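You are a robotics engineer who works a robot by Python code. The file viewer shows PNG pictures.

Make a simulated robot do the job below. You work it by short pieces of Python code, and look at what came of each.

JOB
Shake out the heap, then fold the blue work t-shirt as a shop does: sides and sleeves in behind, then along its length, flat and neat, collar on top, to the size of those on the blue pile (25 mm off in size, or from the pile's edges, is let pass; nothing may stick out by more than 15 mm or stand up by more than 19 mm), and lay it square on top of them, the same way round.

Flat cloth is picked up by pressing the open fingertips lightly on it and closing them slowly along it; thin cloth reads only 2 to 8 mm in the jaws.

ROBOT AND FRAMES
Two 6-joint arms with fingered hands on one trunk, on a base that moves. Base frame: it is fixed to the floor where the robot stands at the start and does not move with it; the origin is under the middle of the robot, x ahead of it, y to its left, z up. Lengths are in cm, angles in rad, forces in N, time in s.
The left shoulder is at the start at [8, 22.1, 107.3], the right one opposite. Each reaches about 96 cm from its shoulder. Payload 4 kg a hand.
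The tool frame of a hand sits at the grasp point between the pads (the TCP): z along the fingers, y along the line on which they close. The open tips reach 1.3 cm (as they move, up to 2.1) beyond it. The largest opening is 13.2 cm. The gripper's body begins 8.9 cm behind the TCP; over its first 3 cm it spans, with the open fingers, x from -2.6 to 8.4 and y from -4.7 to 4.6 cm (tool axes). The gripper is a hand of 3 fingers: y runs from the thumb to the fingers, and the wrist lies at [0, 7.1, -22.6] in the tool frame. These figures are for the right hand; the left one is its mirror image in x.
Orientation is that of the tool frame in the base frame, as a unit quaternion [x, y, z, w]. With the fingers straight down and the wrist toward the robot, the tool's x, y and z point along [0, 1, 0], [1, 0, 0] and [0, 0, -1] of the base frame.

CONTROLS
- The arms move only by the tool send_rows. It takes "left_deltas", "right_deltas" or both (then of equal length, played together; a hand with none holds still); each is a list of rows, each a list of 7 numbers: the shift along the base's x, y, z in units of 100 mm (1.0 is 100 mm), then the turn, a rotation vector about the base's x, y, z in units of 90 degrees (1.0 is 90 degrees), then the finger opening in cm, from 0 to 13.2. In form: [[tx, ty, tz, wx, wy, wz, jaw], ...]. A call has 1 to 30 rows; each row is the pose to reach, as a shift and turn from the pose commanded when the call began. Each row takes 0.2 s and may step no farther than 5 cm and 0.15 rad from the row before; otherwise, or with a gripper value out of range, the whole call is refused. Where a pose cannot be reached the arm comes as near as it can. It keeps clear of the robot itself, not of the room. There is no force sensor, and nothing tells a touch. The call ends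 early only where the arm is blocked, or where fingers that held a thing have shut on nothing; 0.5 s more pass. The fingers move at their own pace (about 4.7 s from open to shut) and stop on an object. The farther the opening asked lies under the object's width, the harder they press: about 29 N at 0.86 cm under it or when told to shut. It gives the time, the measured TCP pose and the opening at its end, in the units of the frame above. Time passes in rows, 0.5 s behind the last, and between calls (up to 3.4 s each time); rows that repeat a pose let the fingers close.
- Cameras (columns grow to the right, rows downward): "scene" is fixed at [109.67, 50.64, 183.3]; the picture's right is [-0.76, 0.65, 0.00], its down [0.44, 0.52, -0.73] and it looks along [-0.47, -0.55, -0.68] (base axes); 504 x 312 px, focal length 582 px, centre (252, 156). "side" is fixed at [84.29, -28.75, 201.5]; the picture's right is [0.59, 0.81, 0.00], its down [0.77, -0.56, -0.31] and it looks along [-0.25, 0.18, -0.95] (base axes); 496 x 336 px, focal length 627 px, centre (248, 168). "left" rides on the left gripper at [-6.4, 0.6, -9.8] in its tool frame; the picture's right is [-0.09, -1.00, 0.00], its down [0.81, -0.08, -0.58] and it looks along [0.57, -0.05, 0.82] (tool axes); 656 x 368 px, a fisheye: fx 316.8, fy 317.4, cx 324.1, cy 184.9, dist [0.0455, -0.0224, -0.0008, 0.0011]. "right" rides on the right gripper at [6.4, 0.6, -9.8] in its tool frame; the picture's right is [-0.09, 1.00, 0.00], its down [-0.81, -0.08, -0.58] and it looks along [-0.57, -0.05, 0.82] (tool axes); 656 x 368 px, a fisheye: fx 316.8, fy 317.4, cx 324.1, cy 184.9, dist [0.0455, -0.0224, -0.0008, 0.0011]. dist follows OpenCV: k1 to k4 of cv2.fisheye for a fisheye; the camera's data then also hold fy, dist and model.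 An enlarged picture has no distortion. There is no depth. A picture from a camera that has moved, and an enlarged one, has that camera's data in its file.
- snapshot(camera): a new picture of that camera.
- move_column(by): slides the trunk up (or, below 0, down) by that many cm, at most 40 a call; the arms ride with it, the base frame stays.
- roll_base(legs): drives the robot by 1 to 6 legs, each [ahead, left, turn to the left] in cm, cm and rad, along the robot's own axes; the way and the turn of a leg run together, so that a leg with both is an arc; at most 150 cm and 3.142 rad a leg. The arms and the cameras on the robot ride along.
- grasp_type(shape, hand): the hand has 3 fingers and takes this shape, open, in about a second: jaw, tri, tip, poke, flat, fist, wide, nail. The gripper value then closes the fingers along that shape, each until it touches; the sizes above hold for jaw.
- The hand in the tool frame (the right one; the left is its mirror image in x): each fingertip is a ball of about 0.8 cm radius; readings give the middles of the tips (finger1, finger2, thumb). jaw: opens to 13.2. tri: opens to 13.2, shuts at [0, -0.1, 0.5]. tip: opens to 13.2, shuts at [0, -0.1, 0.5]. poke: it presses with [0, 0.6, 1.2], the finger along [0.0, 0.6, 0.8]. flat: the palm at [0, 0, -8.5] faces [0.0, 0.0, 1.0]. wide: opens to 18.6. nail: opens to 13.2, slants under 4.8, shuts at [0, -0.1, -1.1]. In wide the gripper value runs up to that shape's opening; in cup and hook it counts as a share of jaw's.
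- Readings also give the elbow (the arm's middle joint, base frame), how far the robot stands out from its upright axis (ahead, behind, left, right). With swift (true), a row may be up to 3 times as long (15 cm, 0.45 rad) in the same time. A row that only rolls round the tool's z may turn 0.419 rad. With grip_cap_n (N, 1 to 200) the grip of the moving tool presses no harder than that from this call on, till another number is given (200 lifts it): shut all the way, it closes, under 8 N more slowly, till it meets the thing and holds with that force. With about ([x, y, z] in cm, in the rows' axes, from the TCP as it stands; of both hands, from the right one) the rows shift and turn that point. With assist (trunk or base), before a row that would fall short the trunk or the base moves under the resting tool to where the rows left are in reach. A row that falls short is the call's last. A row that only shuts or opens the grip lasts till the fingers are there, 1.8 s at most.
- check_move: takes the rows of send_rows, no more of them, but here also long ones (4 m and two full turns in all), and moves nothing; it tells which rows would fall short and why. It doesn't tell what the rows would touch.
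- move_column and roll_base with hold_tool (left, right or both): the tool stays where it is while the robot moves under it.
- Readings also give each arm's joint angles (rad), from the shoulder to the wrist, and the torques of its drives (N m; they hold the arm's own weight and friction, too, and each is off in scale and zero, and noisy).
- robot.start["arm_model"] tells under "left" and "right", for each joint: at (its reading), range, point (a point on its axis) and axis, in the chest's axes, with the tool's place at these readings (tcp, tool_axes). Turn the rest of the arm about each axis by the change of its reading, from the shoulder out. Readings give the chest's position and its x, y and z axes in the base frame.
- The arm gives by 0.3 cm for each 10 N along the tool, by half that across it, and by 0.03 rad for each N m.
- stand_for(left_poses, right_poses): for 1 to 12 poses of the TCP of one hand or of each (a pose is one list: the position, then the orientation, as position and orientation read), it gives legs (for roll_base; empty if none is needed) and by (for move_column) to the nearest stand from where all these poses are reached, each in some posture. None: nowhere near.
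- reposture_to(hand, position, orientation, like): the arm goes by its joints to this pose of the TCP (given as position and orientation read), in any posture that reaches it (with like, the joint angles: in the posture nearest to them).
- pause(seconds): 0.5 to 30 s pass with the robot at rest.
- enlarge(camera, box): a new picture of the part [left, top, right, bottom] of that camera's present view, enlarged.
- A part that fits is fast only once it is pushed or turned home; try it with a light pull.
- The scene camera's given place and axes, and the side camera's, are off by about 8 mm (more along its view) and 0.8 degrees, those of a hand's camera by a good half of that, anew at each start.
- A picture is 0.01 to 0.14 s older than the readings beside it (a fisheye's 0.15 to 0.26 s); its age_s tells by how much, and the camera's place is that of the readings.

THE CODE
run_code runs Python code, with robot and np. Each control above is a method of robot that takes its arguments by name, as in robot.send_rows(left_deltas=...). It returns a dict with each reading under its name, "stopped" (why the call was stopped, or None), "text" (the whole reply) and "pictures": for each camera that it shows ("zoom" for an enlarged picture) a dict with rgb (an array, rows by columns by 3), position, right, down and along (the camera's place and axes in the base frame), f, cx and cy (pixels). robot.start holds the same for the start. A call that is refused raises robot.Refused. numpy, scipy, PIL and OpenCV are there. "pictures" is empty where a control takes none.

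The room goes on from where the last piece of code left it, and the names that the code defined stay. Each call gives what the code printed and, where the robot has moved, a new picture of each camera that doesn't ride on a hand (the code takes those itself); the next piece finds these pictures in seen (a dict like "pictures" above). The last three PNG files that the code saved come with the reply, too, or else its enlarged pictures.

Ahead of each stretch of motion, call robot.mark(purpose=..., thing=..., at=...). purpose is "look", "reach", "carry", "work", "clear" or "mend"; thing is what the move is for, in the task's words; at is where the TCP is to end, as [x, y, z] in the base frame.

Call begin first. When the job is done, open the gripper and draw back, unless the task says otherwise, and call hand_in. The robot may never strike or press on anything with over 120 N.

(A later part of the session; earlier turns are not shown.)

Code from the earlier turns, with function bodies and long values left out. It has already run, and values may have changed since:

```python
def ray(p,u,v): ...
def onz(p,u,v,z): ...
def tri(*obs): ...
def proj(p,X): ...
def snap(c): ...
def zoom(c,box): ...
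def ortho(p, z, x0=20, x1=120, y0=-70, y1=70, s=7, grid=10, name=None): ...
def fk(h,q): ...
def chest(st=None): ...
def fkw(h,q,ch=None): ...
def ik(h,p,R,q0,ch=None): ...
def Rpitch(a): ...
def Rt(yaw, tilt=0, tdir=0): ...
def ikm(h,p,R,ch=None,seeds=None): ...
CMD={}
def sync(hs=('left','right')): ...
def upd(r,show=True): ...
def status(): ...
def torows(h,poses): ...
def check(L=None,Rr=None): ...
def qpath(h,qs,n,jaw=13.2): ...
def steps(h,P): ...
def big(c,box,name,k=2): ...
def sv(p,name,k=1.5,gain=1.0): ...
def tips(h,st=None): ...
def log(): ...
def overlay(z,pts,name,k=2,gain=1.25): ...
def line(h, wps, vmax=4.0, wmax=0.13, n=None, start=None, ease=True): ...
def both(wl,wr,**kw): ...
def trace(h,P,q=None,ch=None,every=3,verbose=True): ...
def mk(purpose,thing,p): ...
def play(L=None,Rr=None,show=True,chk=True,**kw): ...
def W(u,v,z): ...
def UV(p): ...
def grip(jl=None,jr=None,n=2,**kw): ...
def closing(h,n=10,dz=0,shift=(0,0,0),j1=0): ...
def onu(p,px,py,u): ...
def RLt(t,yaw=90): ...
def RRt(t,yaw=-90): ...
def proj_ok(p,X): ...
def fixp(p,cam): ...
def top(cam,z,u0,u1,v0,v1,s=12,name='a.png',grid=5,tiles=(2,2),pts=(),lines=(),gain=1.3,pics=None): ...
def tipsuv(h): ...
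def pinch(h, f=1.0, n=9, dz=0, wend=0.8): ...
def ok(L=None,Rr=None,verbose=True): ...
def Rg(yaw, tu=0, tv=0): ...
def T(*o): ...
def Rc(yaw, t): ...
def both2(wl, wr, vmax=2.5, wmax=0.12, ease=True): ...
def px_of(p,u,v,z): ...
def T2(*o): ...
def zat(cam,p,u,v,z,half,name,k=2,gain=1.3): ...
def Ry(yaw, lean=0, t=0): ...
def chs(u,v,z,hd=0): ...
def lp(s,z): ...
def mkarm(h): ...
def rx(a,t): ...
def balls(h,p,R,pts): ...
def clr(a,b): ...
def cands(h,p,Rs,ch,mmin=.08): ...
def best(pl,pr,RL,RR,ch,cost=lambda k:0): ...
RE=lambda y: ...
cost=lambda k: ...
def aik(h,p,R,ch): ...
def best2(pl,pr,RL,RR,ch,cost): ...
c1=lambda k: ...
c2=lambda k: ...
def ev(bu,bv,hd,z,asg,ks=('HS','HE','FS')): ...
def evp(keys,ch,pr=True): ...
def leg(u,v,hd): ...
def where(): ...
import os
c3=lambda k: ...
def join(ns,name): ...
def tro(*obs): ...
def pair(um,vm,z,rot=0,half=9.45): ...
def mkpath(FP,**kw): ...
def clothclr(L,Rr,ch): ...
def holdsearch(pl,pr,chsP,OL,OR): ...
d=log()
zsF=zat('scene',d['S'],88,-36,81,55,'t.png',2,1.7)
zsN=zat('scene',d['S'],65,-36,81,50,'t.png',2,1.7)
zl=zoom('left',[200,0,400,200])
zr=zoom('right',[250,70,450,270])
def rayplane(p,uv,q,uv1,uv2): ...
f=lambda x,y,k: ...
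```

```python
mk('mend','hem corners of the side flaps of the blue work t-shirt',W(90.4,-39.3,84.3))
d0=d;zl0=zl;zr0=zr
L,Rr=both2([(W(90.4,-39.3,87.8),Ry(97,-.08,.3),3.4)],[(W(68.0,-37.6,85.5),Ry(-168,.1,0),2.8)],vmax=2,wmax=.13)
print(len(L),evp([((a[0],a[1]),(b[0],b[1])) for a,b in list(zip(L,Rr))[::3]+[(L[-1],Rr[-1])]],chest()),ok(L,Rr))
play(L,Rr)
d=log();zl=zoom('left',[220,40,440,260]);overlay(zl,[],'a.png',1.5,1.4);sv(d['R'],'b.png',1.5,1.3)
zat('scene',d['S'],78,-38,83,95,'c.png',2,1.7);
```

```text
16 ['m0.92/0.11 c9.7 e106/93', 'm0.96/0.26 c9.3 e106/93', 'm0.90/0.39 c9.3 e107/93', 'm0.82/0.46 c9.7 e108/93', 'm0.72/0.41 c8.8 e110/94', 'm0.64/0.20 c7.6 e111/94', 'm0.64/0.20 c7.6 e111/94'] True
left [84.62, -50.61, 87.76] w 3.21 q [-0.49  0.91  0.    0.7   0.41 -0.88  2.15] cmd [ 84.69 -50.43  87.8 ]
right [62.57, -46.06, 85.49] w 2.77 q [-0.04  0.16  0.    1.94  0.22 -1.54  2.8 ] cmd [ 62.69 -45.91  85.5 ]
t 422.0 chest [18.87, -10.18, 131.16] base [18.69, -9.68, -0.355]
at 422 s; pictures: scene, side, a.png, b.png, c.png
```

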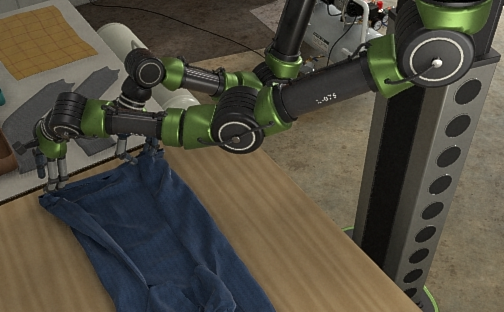

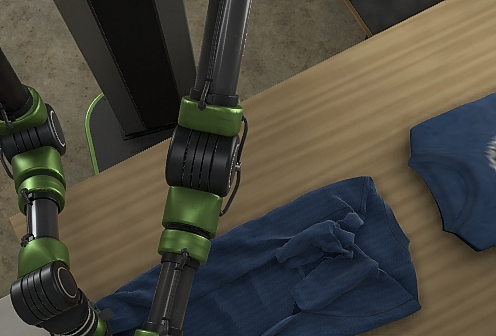

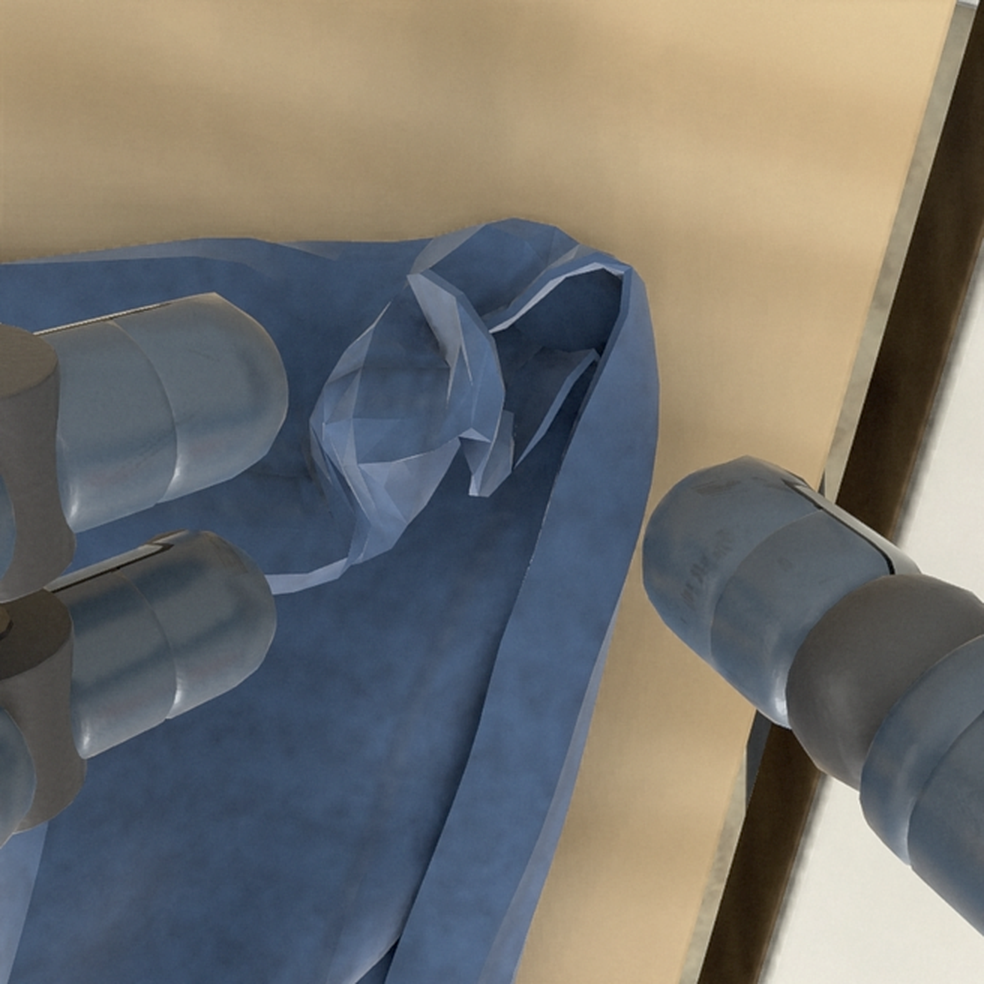

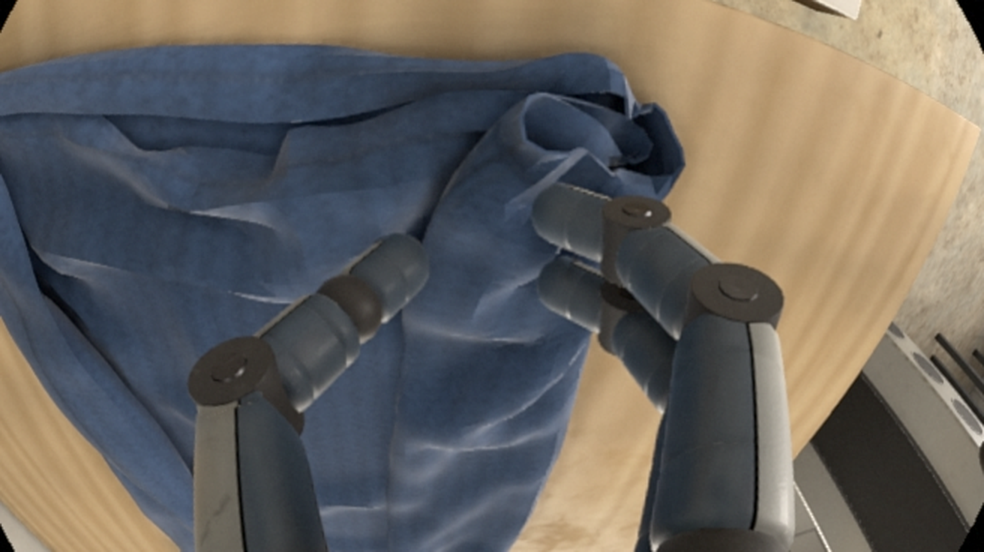

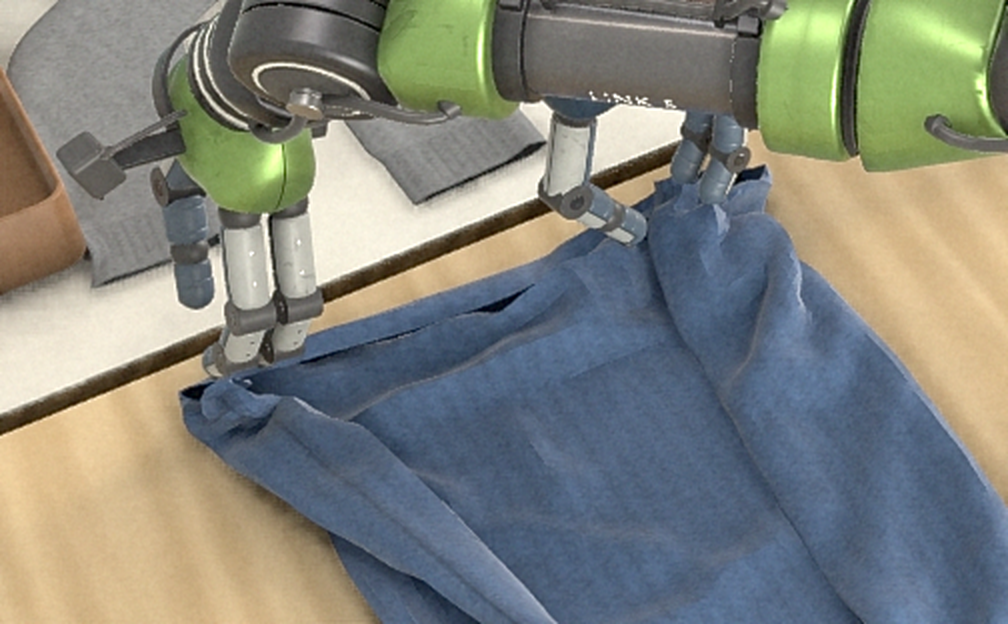

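```python
for a,b in[((435,355),(310,420)),((515,163),(410,275)),((578,333),(462,437)),((708,135),(630,268)),((612,405),(478,495))]:
    print(T2((zl0,*f(*a,1.5)),(zl,*f(*b,1.5))))
```

```text
(array([ 91.03, -37.98,  82.25]), array([0.05, 0.05]))
(array([ 93.05, -38.94,  83.29]), array([0.14, 0.14]))
(array([ 91.23, -39.85,  82.73]), array([0.01, 0.01]))
(array([ 93.66, -41.65,  82.22]), array([0.03, 0.03]))
(array([ 90.42, -40.34,  82.04]), array([0.04, 0.04]))
at 422 s; pictures: none, as the robot has not moved
```

```python
L,Rr=both2([(W(91.1,-38.8,85.5),Ry(97,-.04,.3),2.3),(W(91.1,-38.8,83.15),Ry(97,0,.3),2.3)],[(W(67.8,-38.1,84),Ry(-168,.1,0),2.8),(W(67.7,-38.2,82.3),Ry(-168,.1,0),2.8)],vmax=1.2)
print(evp([((L[-1][0],L[-1][1]),(Rr[-1][0],Rr[-1][1]))],chest()))
play(L,Rr,show=False)
print(tipsuv('left'),tipsuv('right'))
sv(snap('left'),'l.png',1,1.2);sv(snap('right'),'r.png',1,1.3);join(['l.png','r.png'],'a.png')
play(pinch('left',0,7),pinch('right',.4,7),chk=False)
d=log();sv(d['L'],'b.png',1.5,1.2);sv(d['R'],'c.png',1.5,1.3)
```

```text
['XL']
Traceback (most recent call last):
  File "code163", line 3, in <module>
    play(L,Rr,show=False)
    ~~~~^^^^^^^^^^^^^^^^^
  File "code19", line 10, in play
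    if 'fall short' in r['text']: raise RuntimeError('CHECK n=%d: '%n+r['text'][:700])
                                  ^^^^^^^^^^^^^^^^^^^^^^^^^^^^^^^^^^^^^^^^^^^^^^^^^^^^
RuntimeError: CHECK n=8: left hand would fall short: row 6, 7, 8 (row 6: the arm is stretched; short by 0.4 cm and 0.0 rad; the last pose is in reach with the trunk moved by -5.0 cm; with assist the robot looks for a place from which the rows are in reach)
left fingertips at the last pose, as now bent (base frame): [[86.8, -47.8, 83.0], [84.4, -47.7, 82.3], [85.5, -52.8, 82.8]]
right fingertips at the last pose, as now bent (base frame): [[60.1, -48.0, 81.9], [59.8, -45.6, 82.0], [64.5, -46.5, 81.7]]
at 422 s; pictures: scene, side
```

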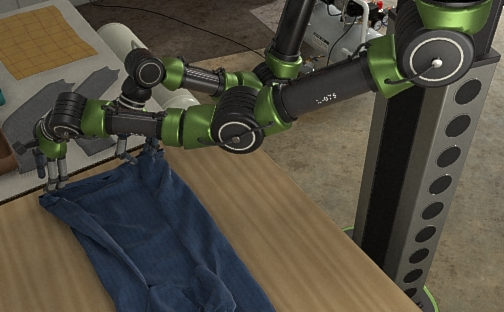

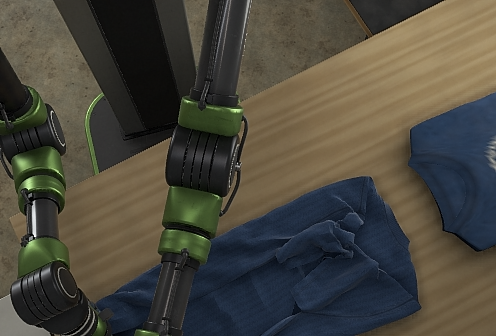

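```python
L,Rr=both2([(W(91.0,-38.8,85.5),Ry(97,-.08,.36),2.3),(W(91.0,-38.8,83.2),Ry(97,-.08,.4),2.3)],[(W(67.8,-38.1,84),Ry(-168,.1,0),2.8),(W(67.7,-38.2,82.3),Ry(-168,.1,0),2.8)],vmax=1.2)
print(evp([((L[-1][0],L[-1][1]),(Rr[-1][0],Rr[-1][1]))],chest()))
play(L,Rr,show=False)
print(tipsuv('left'),tipsuv('right'))
sv(snap('left'),'l.png',1,1.2);sv(snap('right'),'r.png',1,1.3);join(['l.png','r.png'],'a.png')
play(pinch('left',0,7),pinch('right',.4,7),chk=False)
d=log();sv(d['L'],'b.png',1.5,1.2);sv(d['R'],'c.png',1.5,1.3)
```

```text
['m0.55/0.23 c6.6 e110/94']
[[ 92.08 -36.84  83.01]
 [ 90.01 -37.22  82.01]
 [ 91.41 -41.07  82.93]] [[ 65.76 -39.97  81.95]
 [ 65.1  -37.65  82.04]
 [ 69.79 -37.81  81.76]]
left [85.34, -50.18, 83.2] w 0.5 q [-0.5   0.89  0.    0.6   0.39 -0.69  2.07] cmd [ 85.35 -50.01  83.2 ]
right [62.6, -46.59, 82.35] w 0.2 q [-0.03  0.14  0.    1.87  0.22 -1.45  2.77] cmd [ 62.72 -46.43  82.3 ]
t 427.3 chest [18.86, -10.17, 131.16] base [18.69, -9.68, -0.355]
at 427 s; pictures: scene, side, a.png, b.png, c.png
```

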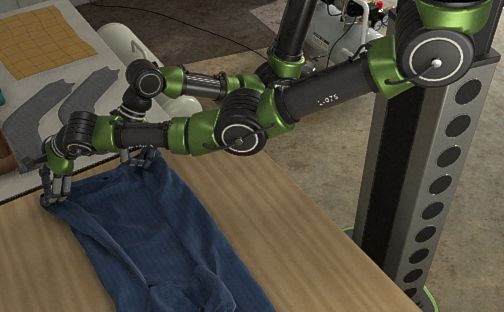

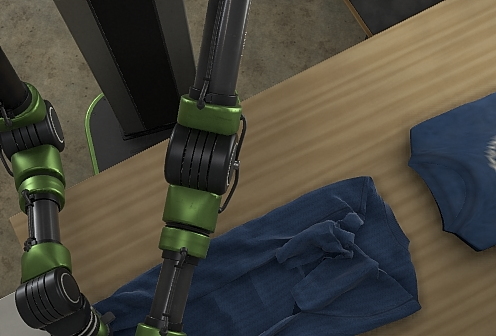

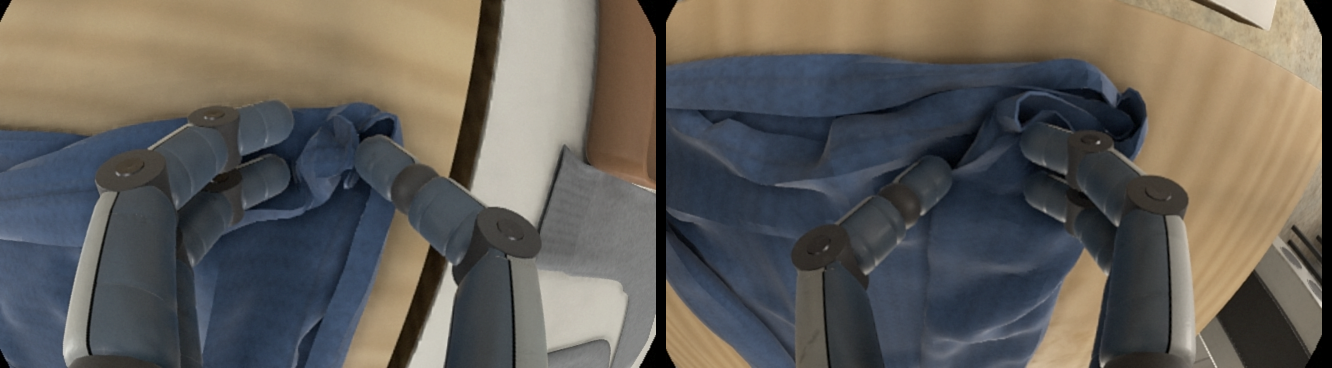

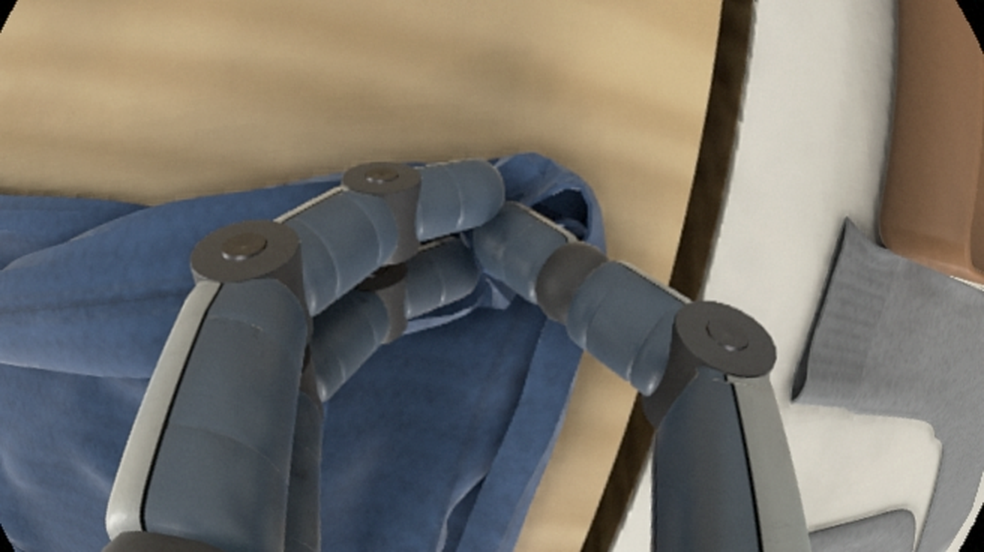

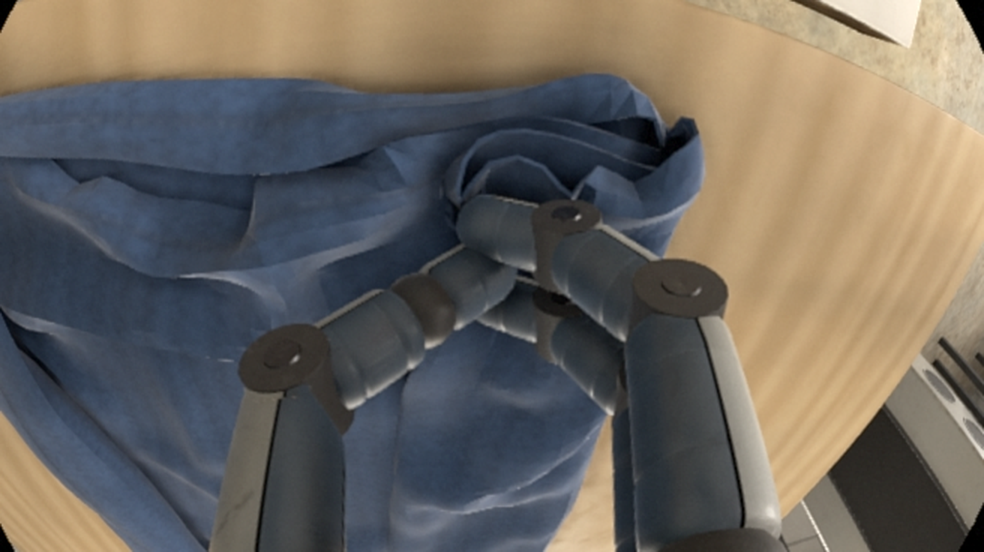

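```python
L,Rr=both2([(W(91.0,-39.3,88.5),Ry(97,-.1,.42),0)],[(W(66.8,-38.6,85.5),Ry(-168,.05,0),0)],vmax=1.6)
play(L,Rr)
d=log();sv(d['L'],'b.png',1.5,1.2);sv(d['R'],'c.png',1.5,1.3);zat('scene',d['S'],78,-38,83,95,'a.png',2,1.7);
```

```text
left [85.2, -50.59, 88.49] w 0.48 q [-0.51  0.84  0.    0.83  0.32 -0.84  2.16] cmd [ 85.29 -50.51  88.5 ]
right [61.28, -46.94, 85.45] w 0.15 q [ 0.    0.12  0.    1.99  0.26 -1.51  2.77] cmd [ 61.37 -46.75  85.5 ]
t 429.2 chest [18.85, -10.17, 131.16] base [18.69, -9.68, -0.355]
at 430 s; pictures: scene, side, b.png, c.png, a.png
```

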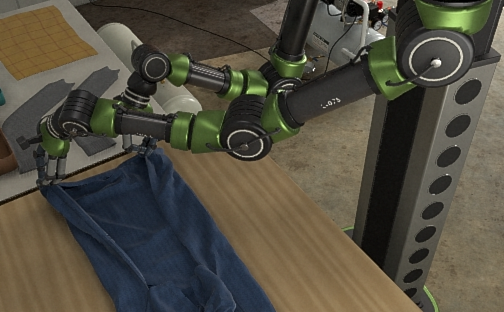

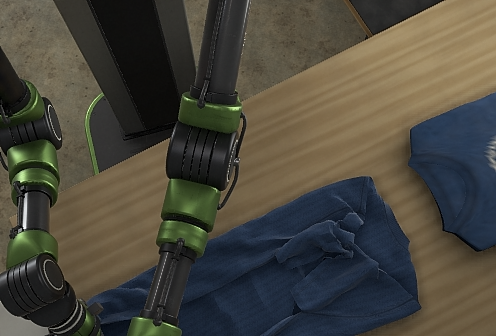

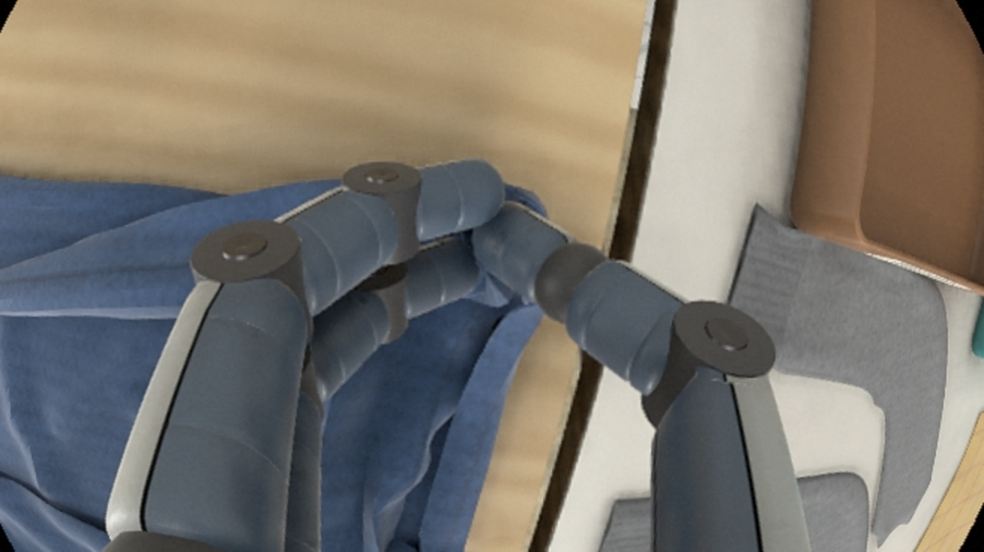

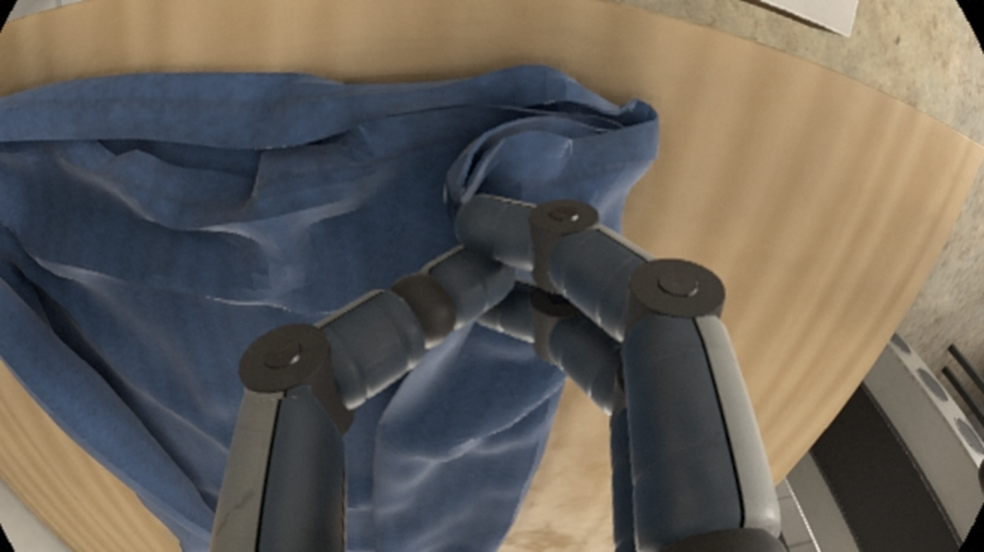

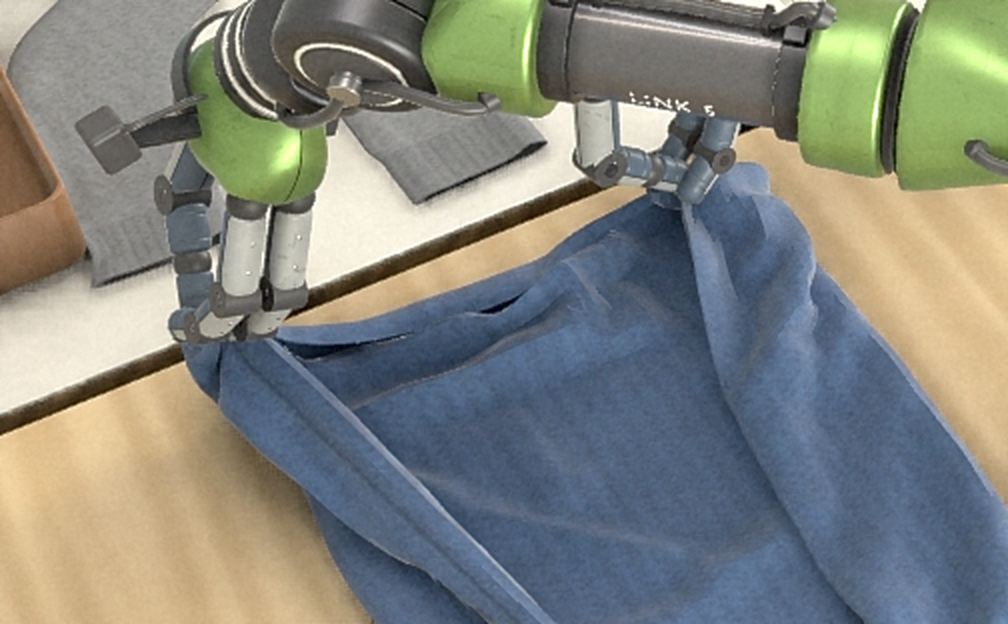

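```python
L,Rr=both2([(W(92,-39.8,92),Ry(97,-.15,.45),0),(W(93.5,-40,93.5),Ry(97,-.2,.5),0)],[(W(63,-39.3,90),Ry(-160,0,0),0),(W(58,-39.8,91.5),Ry(-155,0,0),0)],vmax=1.8)
print(evp([((a[0],a[1]),(b[0],b[1])) for a,b in list(zip(L,Rr))[::3]+[(L[-1],Rr[-1])]],chest()),ok(L,Rr))
play(L,Rr)
d=log();sv(d['L'],'b.png',1.5,1.2);sv(d['R'],'c.png',1.5,1.3);zat('scene',d['S'],76,-36,85,110,'a.png',2,1.7);
```

```text
['m0.79/0.25 c8.6 e109/94', 'm0.84/0.32 c10.3 e109/94', 'm0.87/0.29 c12.9 e109/93', 'm0.87/0.24 c15.3 e109/93', 'm0.87/0.24 c15.3 e109/93'] True
STOPPED: stopped in row 10 (right hand): the held thing left the tool; the commanded pose is now the measured one
left [87.6, -51.64, 93.54] w 0.48 q [-0.48  0.84  0.    0.92  0.39 -0.82  2.09] cmd [ 87.6  -51.64  93.54]
right [52.47, -47.02, 91.46] w 0.06 q [ 0.17 -0.01  0.    2.33  0.51 -1.77  2.56] cmd [ 52.47 -47.02  91.46]
t 432.1 chest [18.82, -10.16, 131.16] base [18.69, -9.68, -0.355]
Traceback (most recent call last):
  File "code166", line 3, in <module>
    play(L,Rr)
    ~~~~^^^^^^
  File "code19", line 19, in play
    sync(P.keys());status();raise RuntimeError('ENDED EARLY %s %s'%(r.get('stopped'),bad))
                            ^^^^^^^^^^^^^^^^^^^^^^^^^^^^^^^^^^^^^^^^^^^^^^^^^^^^^^^^^^^^^^
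RuntimeError: ENDED EARLY stopped in row 10 (right hand): the held thing left the tool; the commanded pose is now the measured one []
at 432 s; pictures: scene, side
```

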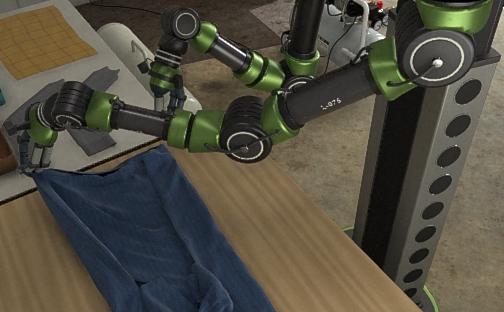

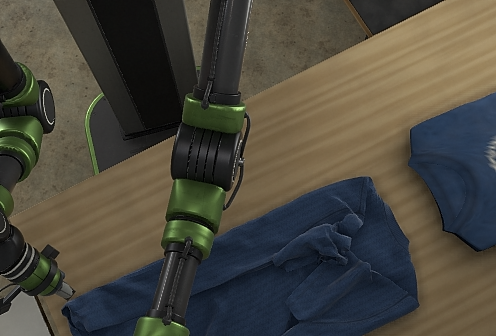

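```python
d=log();sv(d['L'],'b.png',1.5,1.2);sv(d['R'],'c.png',1.5,1.3);zat('scene',d['S'],76,-36,85,110,'a.png',2,1.7);
```

```text
at 433 s; pictures: b.png, c.png, a.png
```

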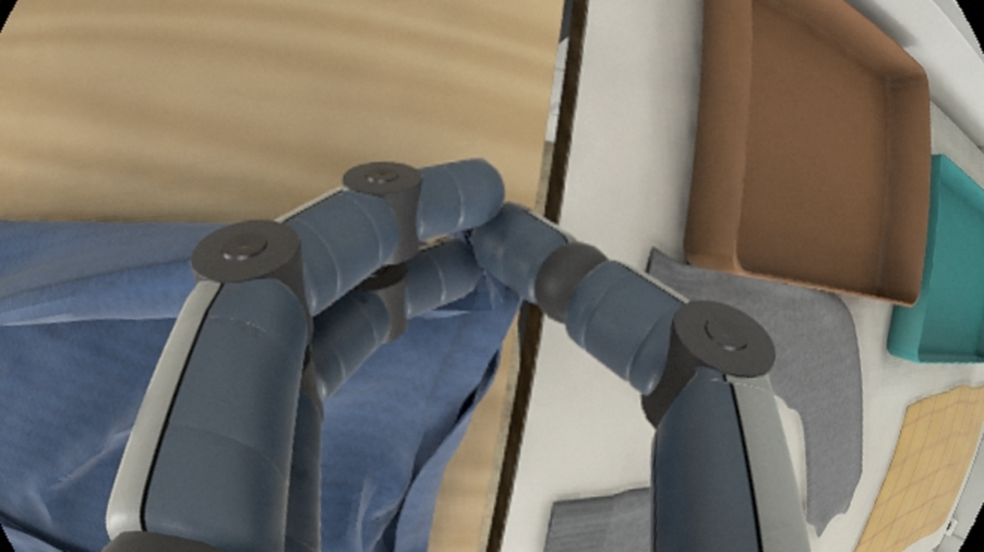

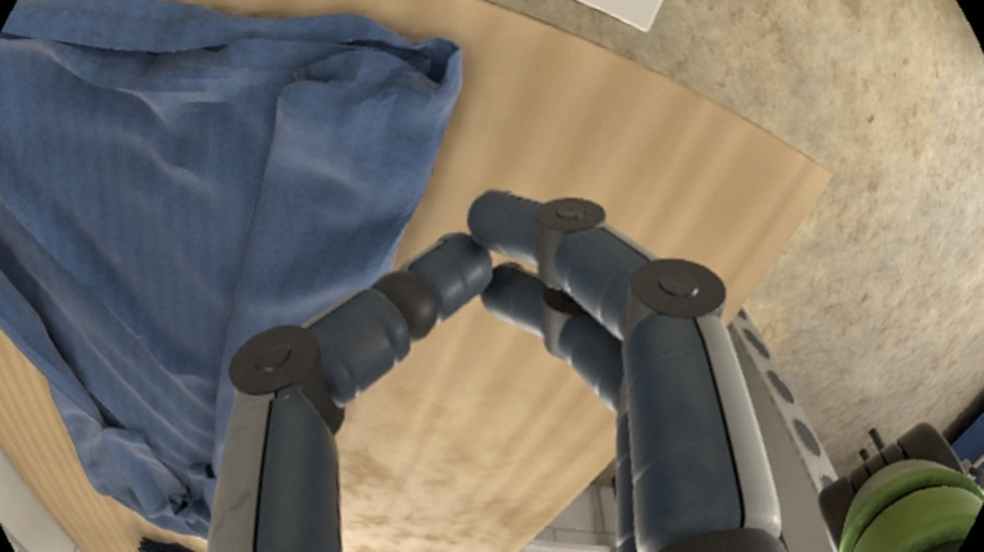

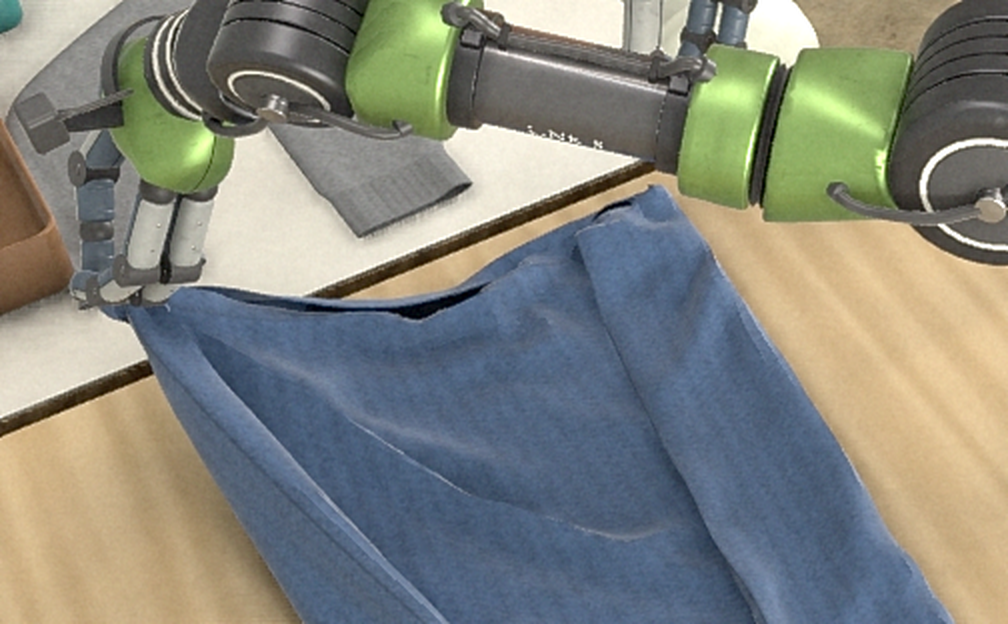

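```python
top('scene',80.8,55,100,-50,10,s=15,name='a.png')
top('right',80.8,55,95,-48,-10,s=20,name='b.png',pics=[d['R']],gain=1.5)
zat('scene',d['S'],91,-38,90,40,'c.png',2,1.7);
```

```text
at 433 s; pictures: a.png, b.png, c.png
```

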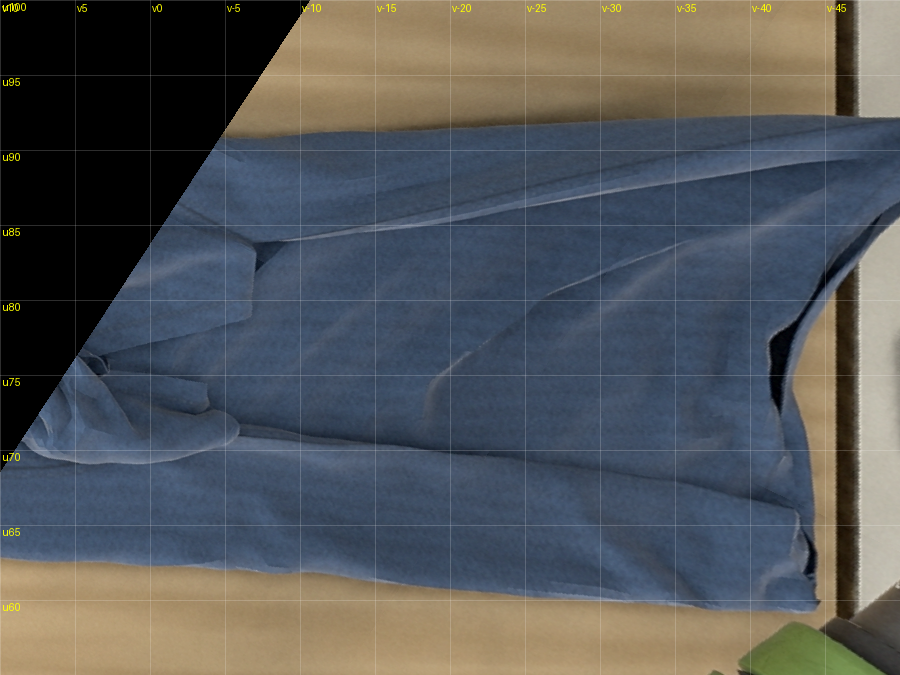

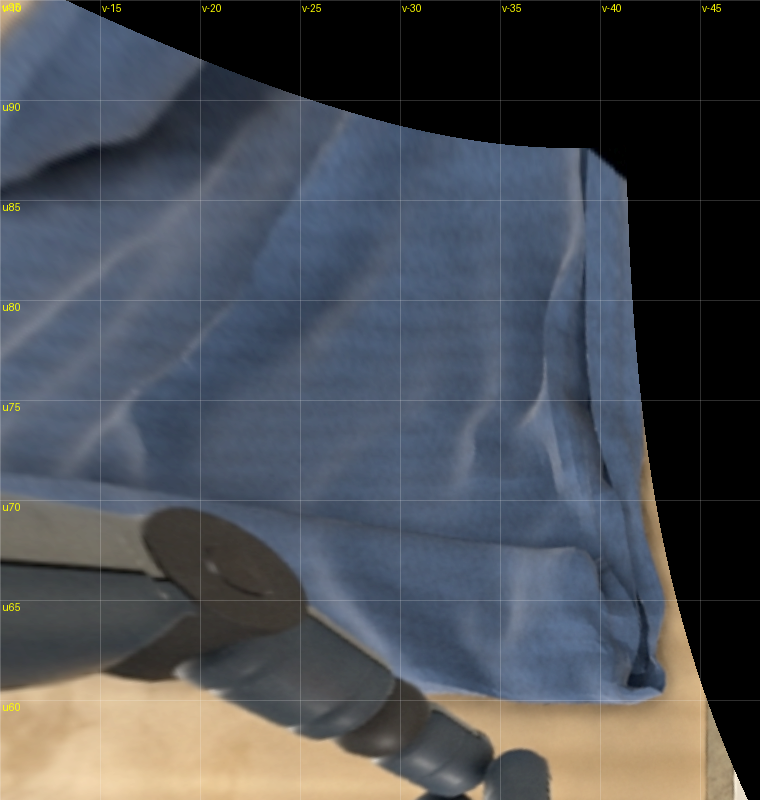

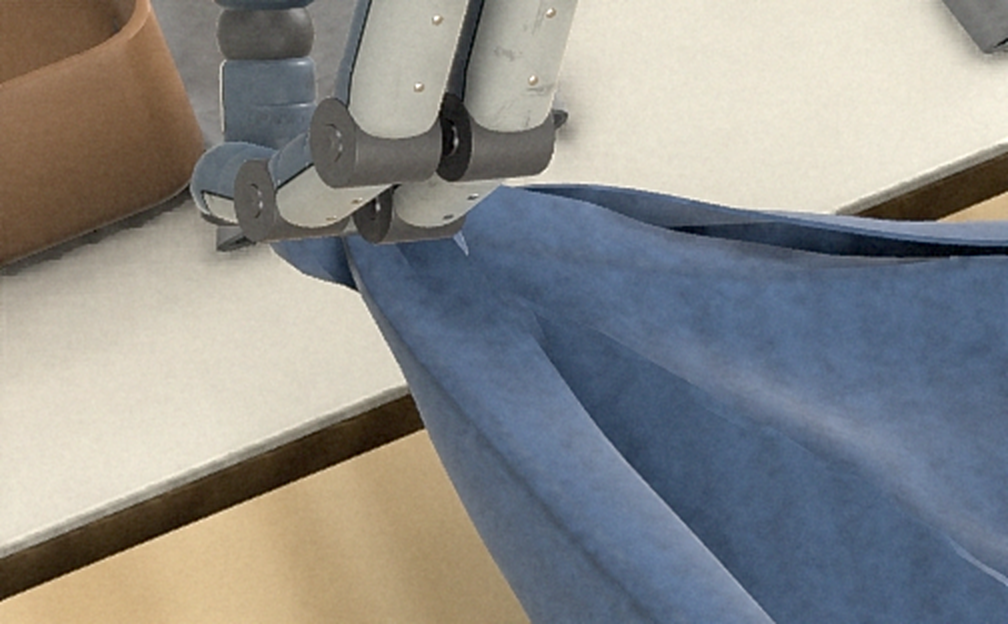

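```python
CMD['right'][2]=0.1
L,Rr=both2([(W(90.5,-40.2,91),Ry(95,-.1,.5),0),(W(86,-40.4,87.2),Ry(93,-.05,.5),0),(W(82.6,-40.5,83.8),Ry(92,0,.5),0)],
           [(W(60.5,-39,90),Ry(-160,0,0),1.2),(W(64,-38,87.5),Ry(-166,.05,0),2.6),(W(66.3,-37.5,85.5),Ry(-170,.08,0),2.8)],vmax=1.8)
print(evp([((a[0],a[1]),(b[0],b[1])) for a,b in list(zip(L,Rr))[::3]+[(L[-1],Rr[-1])]],chest()),ok(L,Rr))
```

```text
['left hand would fall short: row 11, 12 (row 11: the arm would meet the other arm; short by 0.9 cm and 0.017 rad; another posture of the arm reaches the last pose; with as']
['m0.87/0.26 c14.7 e109/93', 'm0.86/0.33 c9.9 e107/93', 'm0.83/0.27 c4.5 e105/93', 'm0.78/0.20 c-0.6 e104/94', 'm0.77/0.17 c-2.1 e103/94'] False
at 433 s; pictures: scene, side
```

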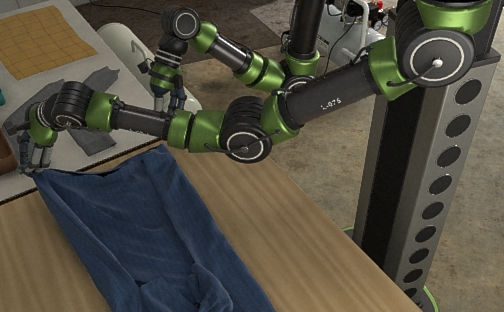

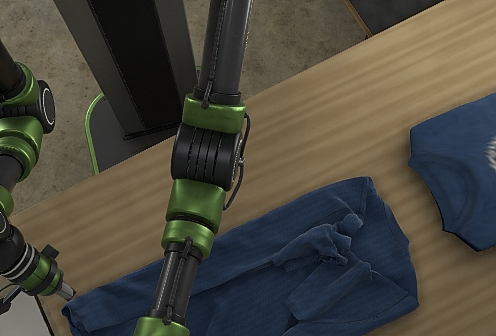

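```python
L=line('left',[(W(90.5,-40.2,91),Ry(95,-.1,.48),0),(W(86,-40.4,87.2),Ry(93,-.05,.42),0),(W(82.6,-40.5,83.8),Ry(92,0,.36),0)],vmax=1.8)
Rr=line('right',[(W(58,-39.5,89),Ry(-160,0,0),2.8)],n=len(L))
print(evp([((a[0],a[1]),(b[0],b[1])) for a,b in list(zip(L,Rr))[::3]+[(L[-1],Rr[-1])]],chest()),ok(L,Rr))
play(L,Rr)
d=log();sv(d['L'],'b.png',1.5,1.2);top('scene',80.8,55,100,-50,10,s=15,name='a.png');
```

```text
['m0.87/0.25 c15.0 e109/93', 'm0.85/0.26 c12.1 e107/93', 'm0.81/0.27 c9.3 e106/93', 'm0.78/0.27 c7.4 e105/93', 'm0.78/0.27 c7.4 e105/93'] True
left [76.76, -50.62, 83.78] w 0.46 q [-0.6   0.71  0.    0.96  0.27 -0.94  2.22] cmd [ 76.81 -50.64  83.8 ]
right [52.53, -46.54, 89.03] w 2.81 q [ 0.14 -0.06  0.    2.3   0.44 -1.66  2.6 ] cmd [ 52.53 -46.53  89.  ]
t 435.4 chest [18.79, -10.17, 131.16] base [18.69, -9.68, -0.355]
at 435 s; pictures: scene, side, b.png, a.png
```

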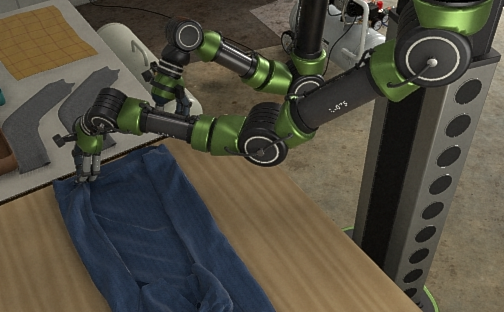

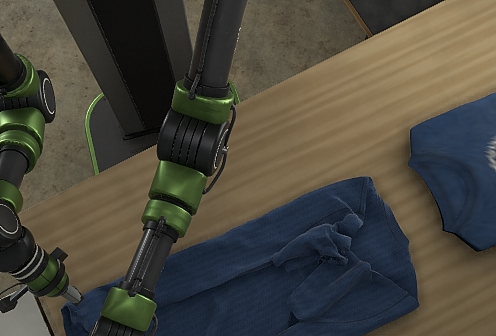

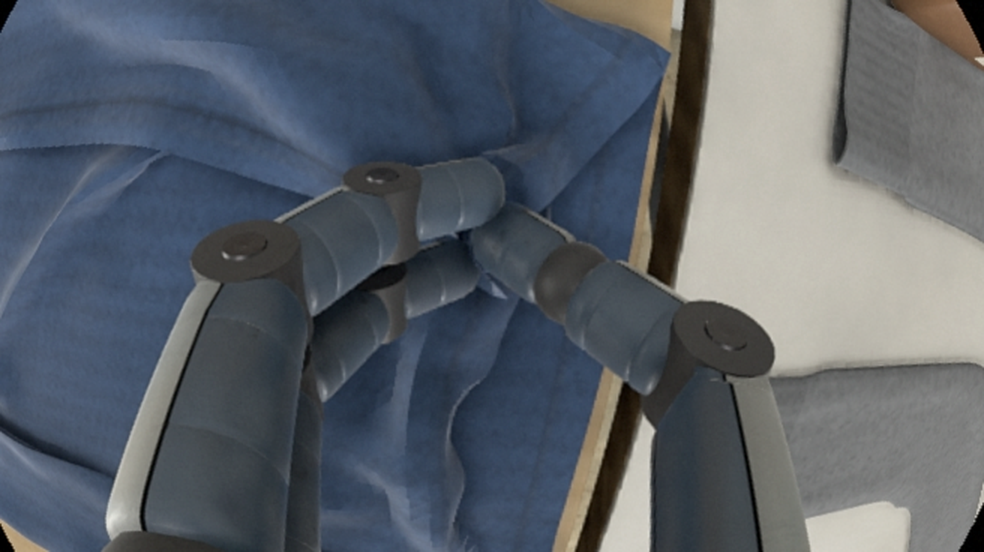

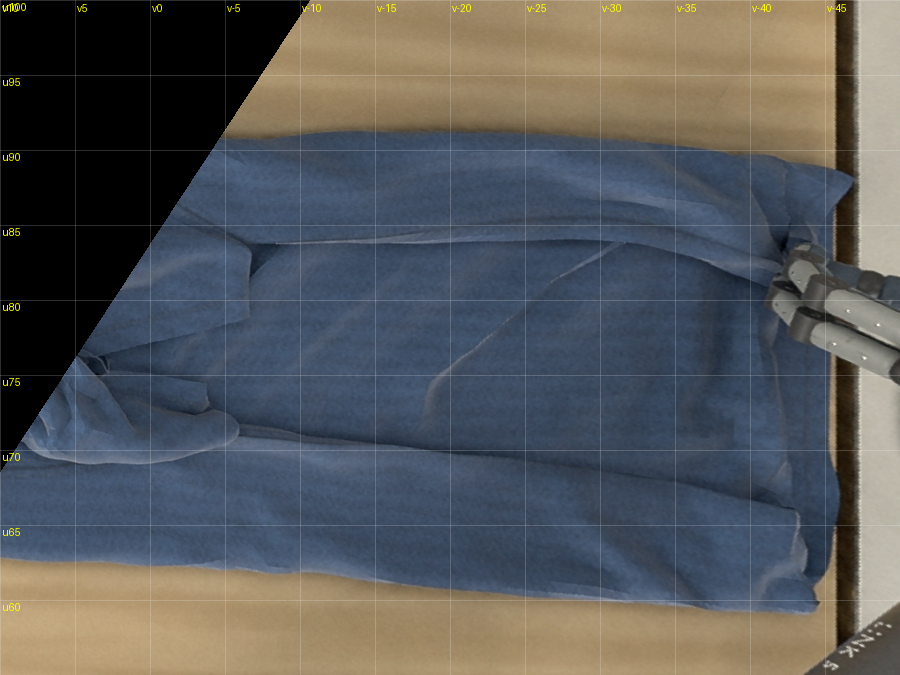

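```python
L=line('left',[(W(81.6,-42.6,82.7),Ry(92,0,.34),0)],vmax=1.0)
L+=line('left',[(W(81.6,-43.4,82.7),Ry(92,-.08,.34),2.2)],start=L[-1],n=5,ease=False);L+=[L[-1]]
L+=line('left',[(W(81.2,-44.8,83.3),Ry(92,-.12,.34),2.2),(W(81.5,-44,87),Ry(92,-.1,.34),2.2),(W(84,-32,92),Ry(80,0,.3),2.6),(W(84,-12,94),Rg(60,.4,-.1),2.8)],start=L[-1],vmax=2.6)
n=len(L);R1=line('right',[(W(63,-38.6,87.5),Ry(-166,.05,0),2.6),(W(66.2,-38.3,85),Ry(-170,.08,0),2.6)],n=9)
Rr=[tuple(CMD['right'])]*(n-9)+R1
print(n,evp([((a[0],a[1]),(b[0],b[1])) for a,b in list(zip(L,Rr))[::3]+[(L[-1],Rr[-1])]],chest()),ok(L,Rr))
play(L,Rr)
d=log();sv(d['L'],'b.png',1.5,1.2);sv(d['R'],'c.png',1.5,1.3);top('scene',80.8,55,100,-50,10,s=15,name='a.png');
```

```text
27 ['m0.77/0.27 c6.8 e106/93', 'm0.77/0.27 c5.9 e106/93', 'm0.80/0.27 c6.1 e106/93', 'm0.79/0.27 c5.7 e106/93', 'm0.80/0.27 c8.3 e106/93', 'm0.75/0.27 c13.4 e104/93', 'm0.53/0.29 c16.1 e102/93', 'm0.36/0.29 c17.0 e100/93', 'm0.20/0.22 c19.6 e99/94', 'm0.14/0.19 c21.1 e98/94'] True
left [81.82, -22.54, 93.98] w 2.58 q [-0.1   0.42  0.    1.78  0.68 -1.87  1.55] cmd [ 81.8  -22.54  94.  ]
right [60.79, -46.32, 85.02] w 2.67 q [-0.02  0.1   0.    1.99  0.22 -1.52  2.8 ] cmd [ 60.82 -46.38  85.  ]
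t 441.9 chest [18.84, -10.06, 131.16] base [18.69, -9.68, -0.355]
at 442 s; pictures: scene, side, b.png, c.png, a.png
```

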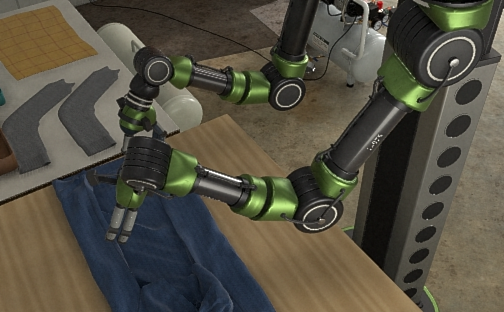

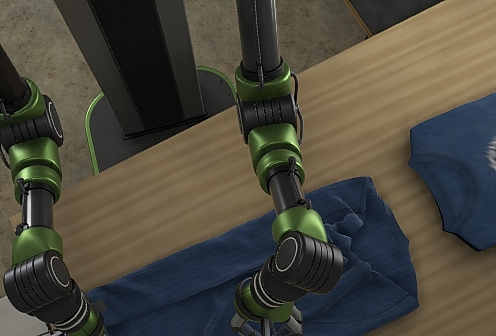

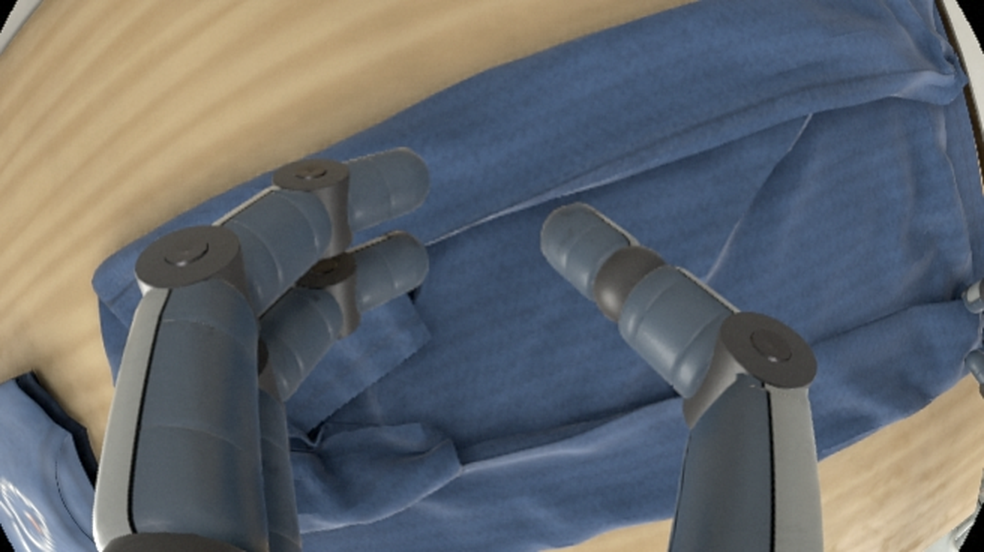

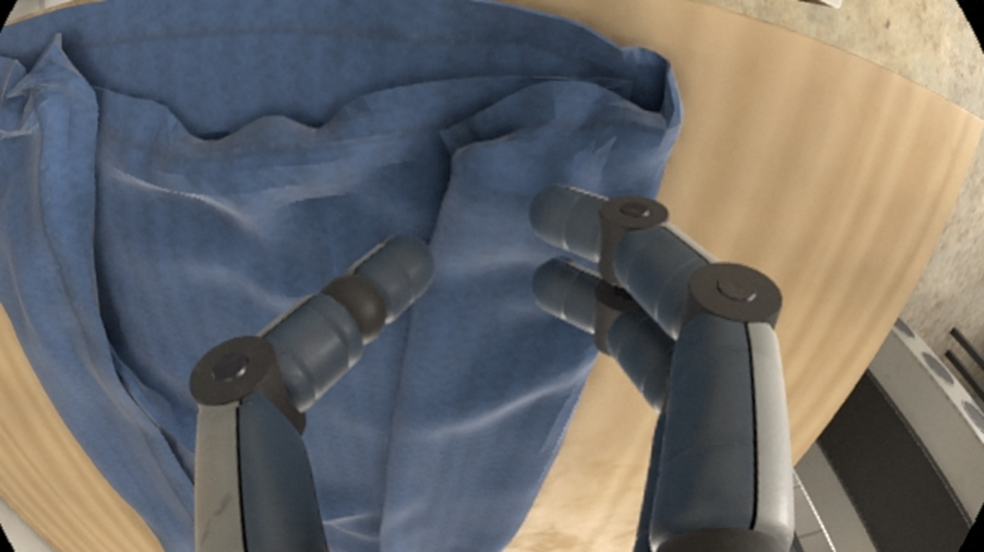

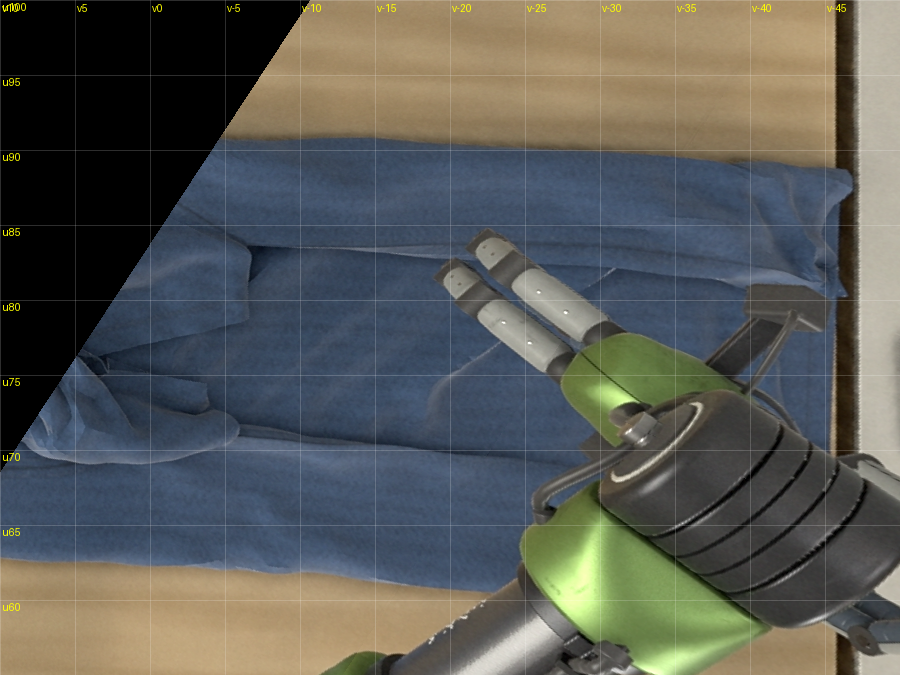

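```python
Rr=line('right',[(W(66.6,-38.3,81.85),Ry(-175,.1,0),2.6)],vmax=1.2);print(ok(None,Rr))
play(None,Rr,show=False);print(tipsuv('right'));sv(snap('right'),'a.png',1.2,1.3)
play(None,pinch('right',0,7,dz=-.05),chk=False,show=False);sv(snap('right'),'b.png',1.2,1.3)
Rr=line('right',[(W(66.6,-38.8,85),Ry(-175,.05,0),0)],vmax=1.2);play(None,Rr)
d=log();sv(d['R'],'c.png',1.5,1.3)
```

```text
True
[[ 64.59 -39.7   81.64]
 [ 64.34 -37.3   81.57]
 [ 68.83 -38.05  81.26]]
left [81.83, -22.56, 93.97] w 2.58 q [-0.1   0.42  0.    1.78  0.68 -1.87  1.55] cmd [ 81.8  -22.54  94.  ]
right [61.13, -46.88, 85.02] w 0.69 q [-0.01  0.1   0.    2.    0.18 -1.47  2.88] cmd [ 61.15 -46.92  85.  ]
t 446.6 chest [18.84, -10.06, 131.16] base [18.69, -9.68, -0.355]
at 447 s; pictures: scene, side, a.png, b.png, c.png
```

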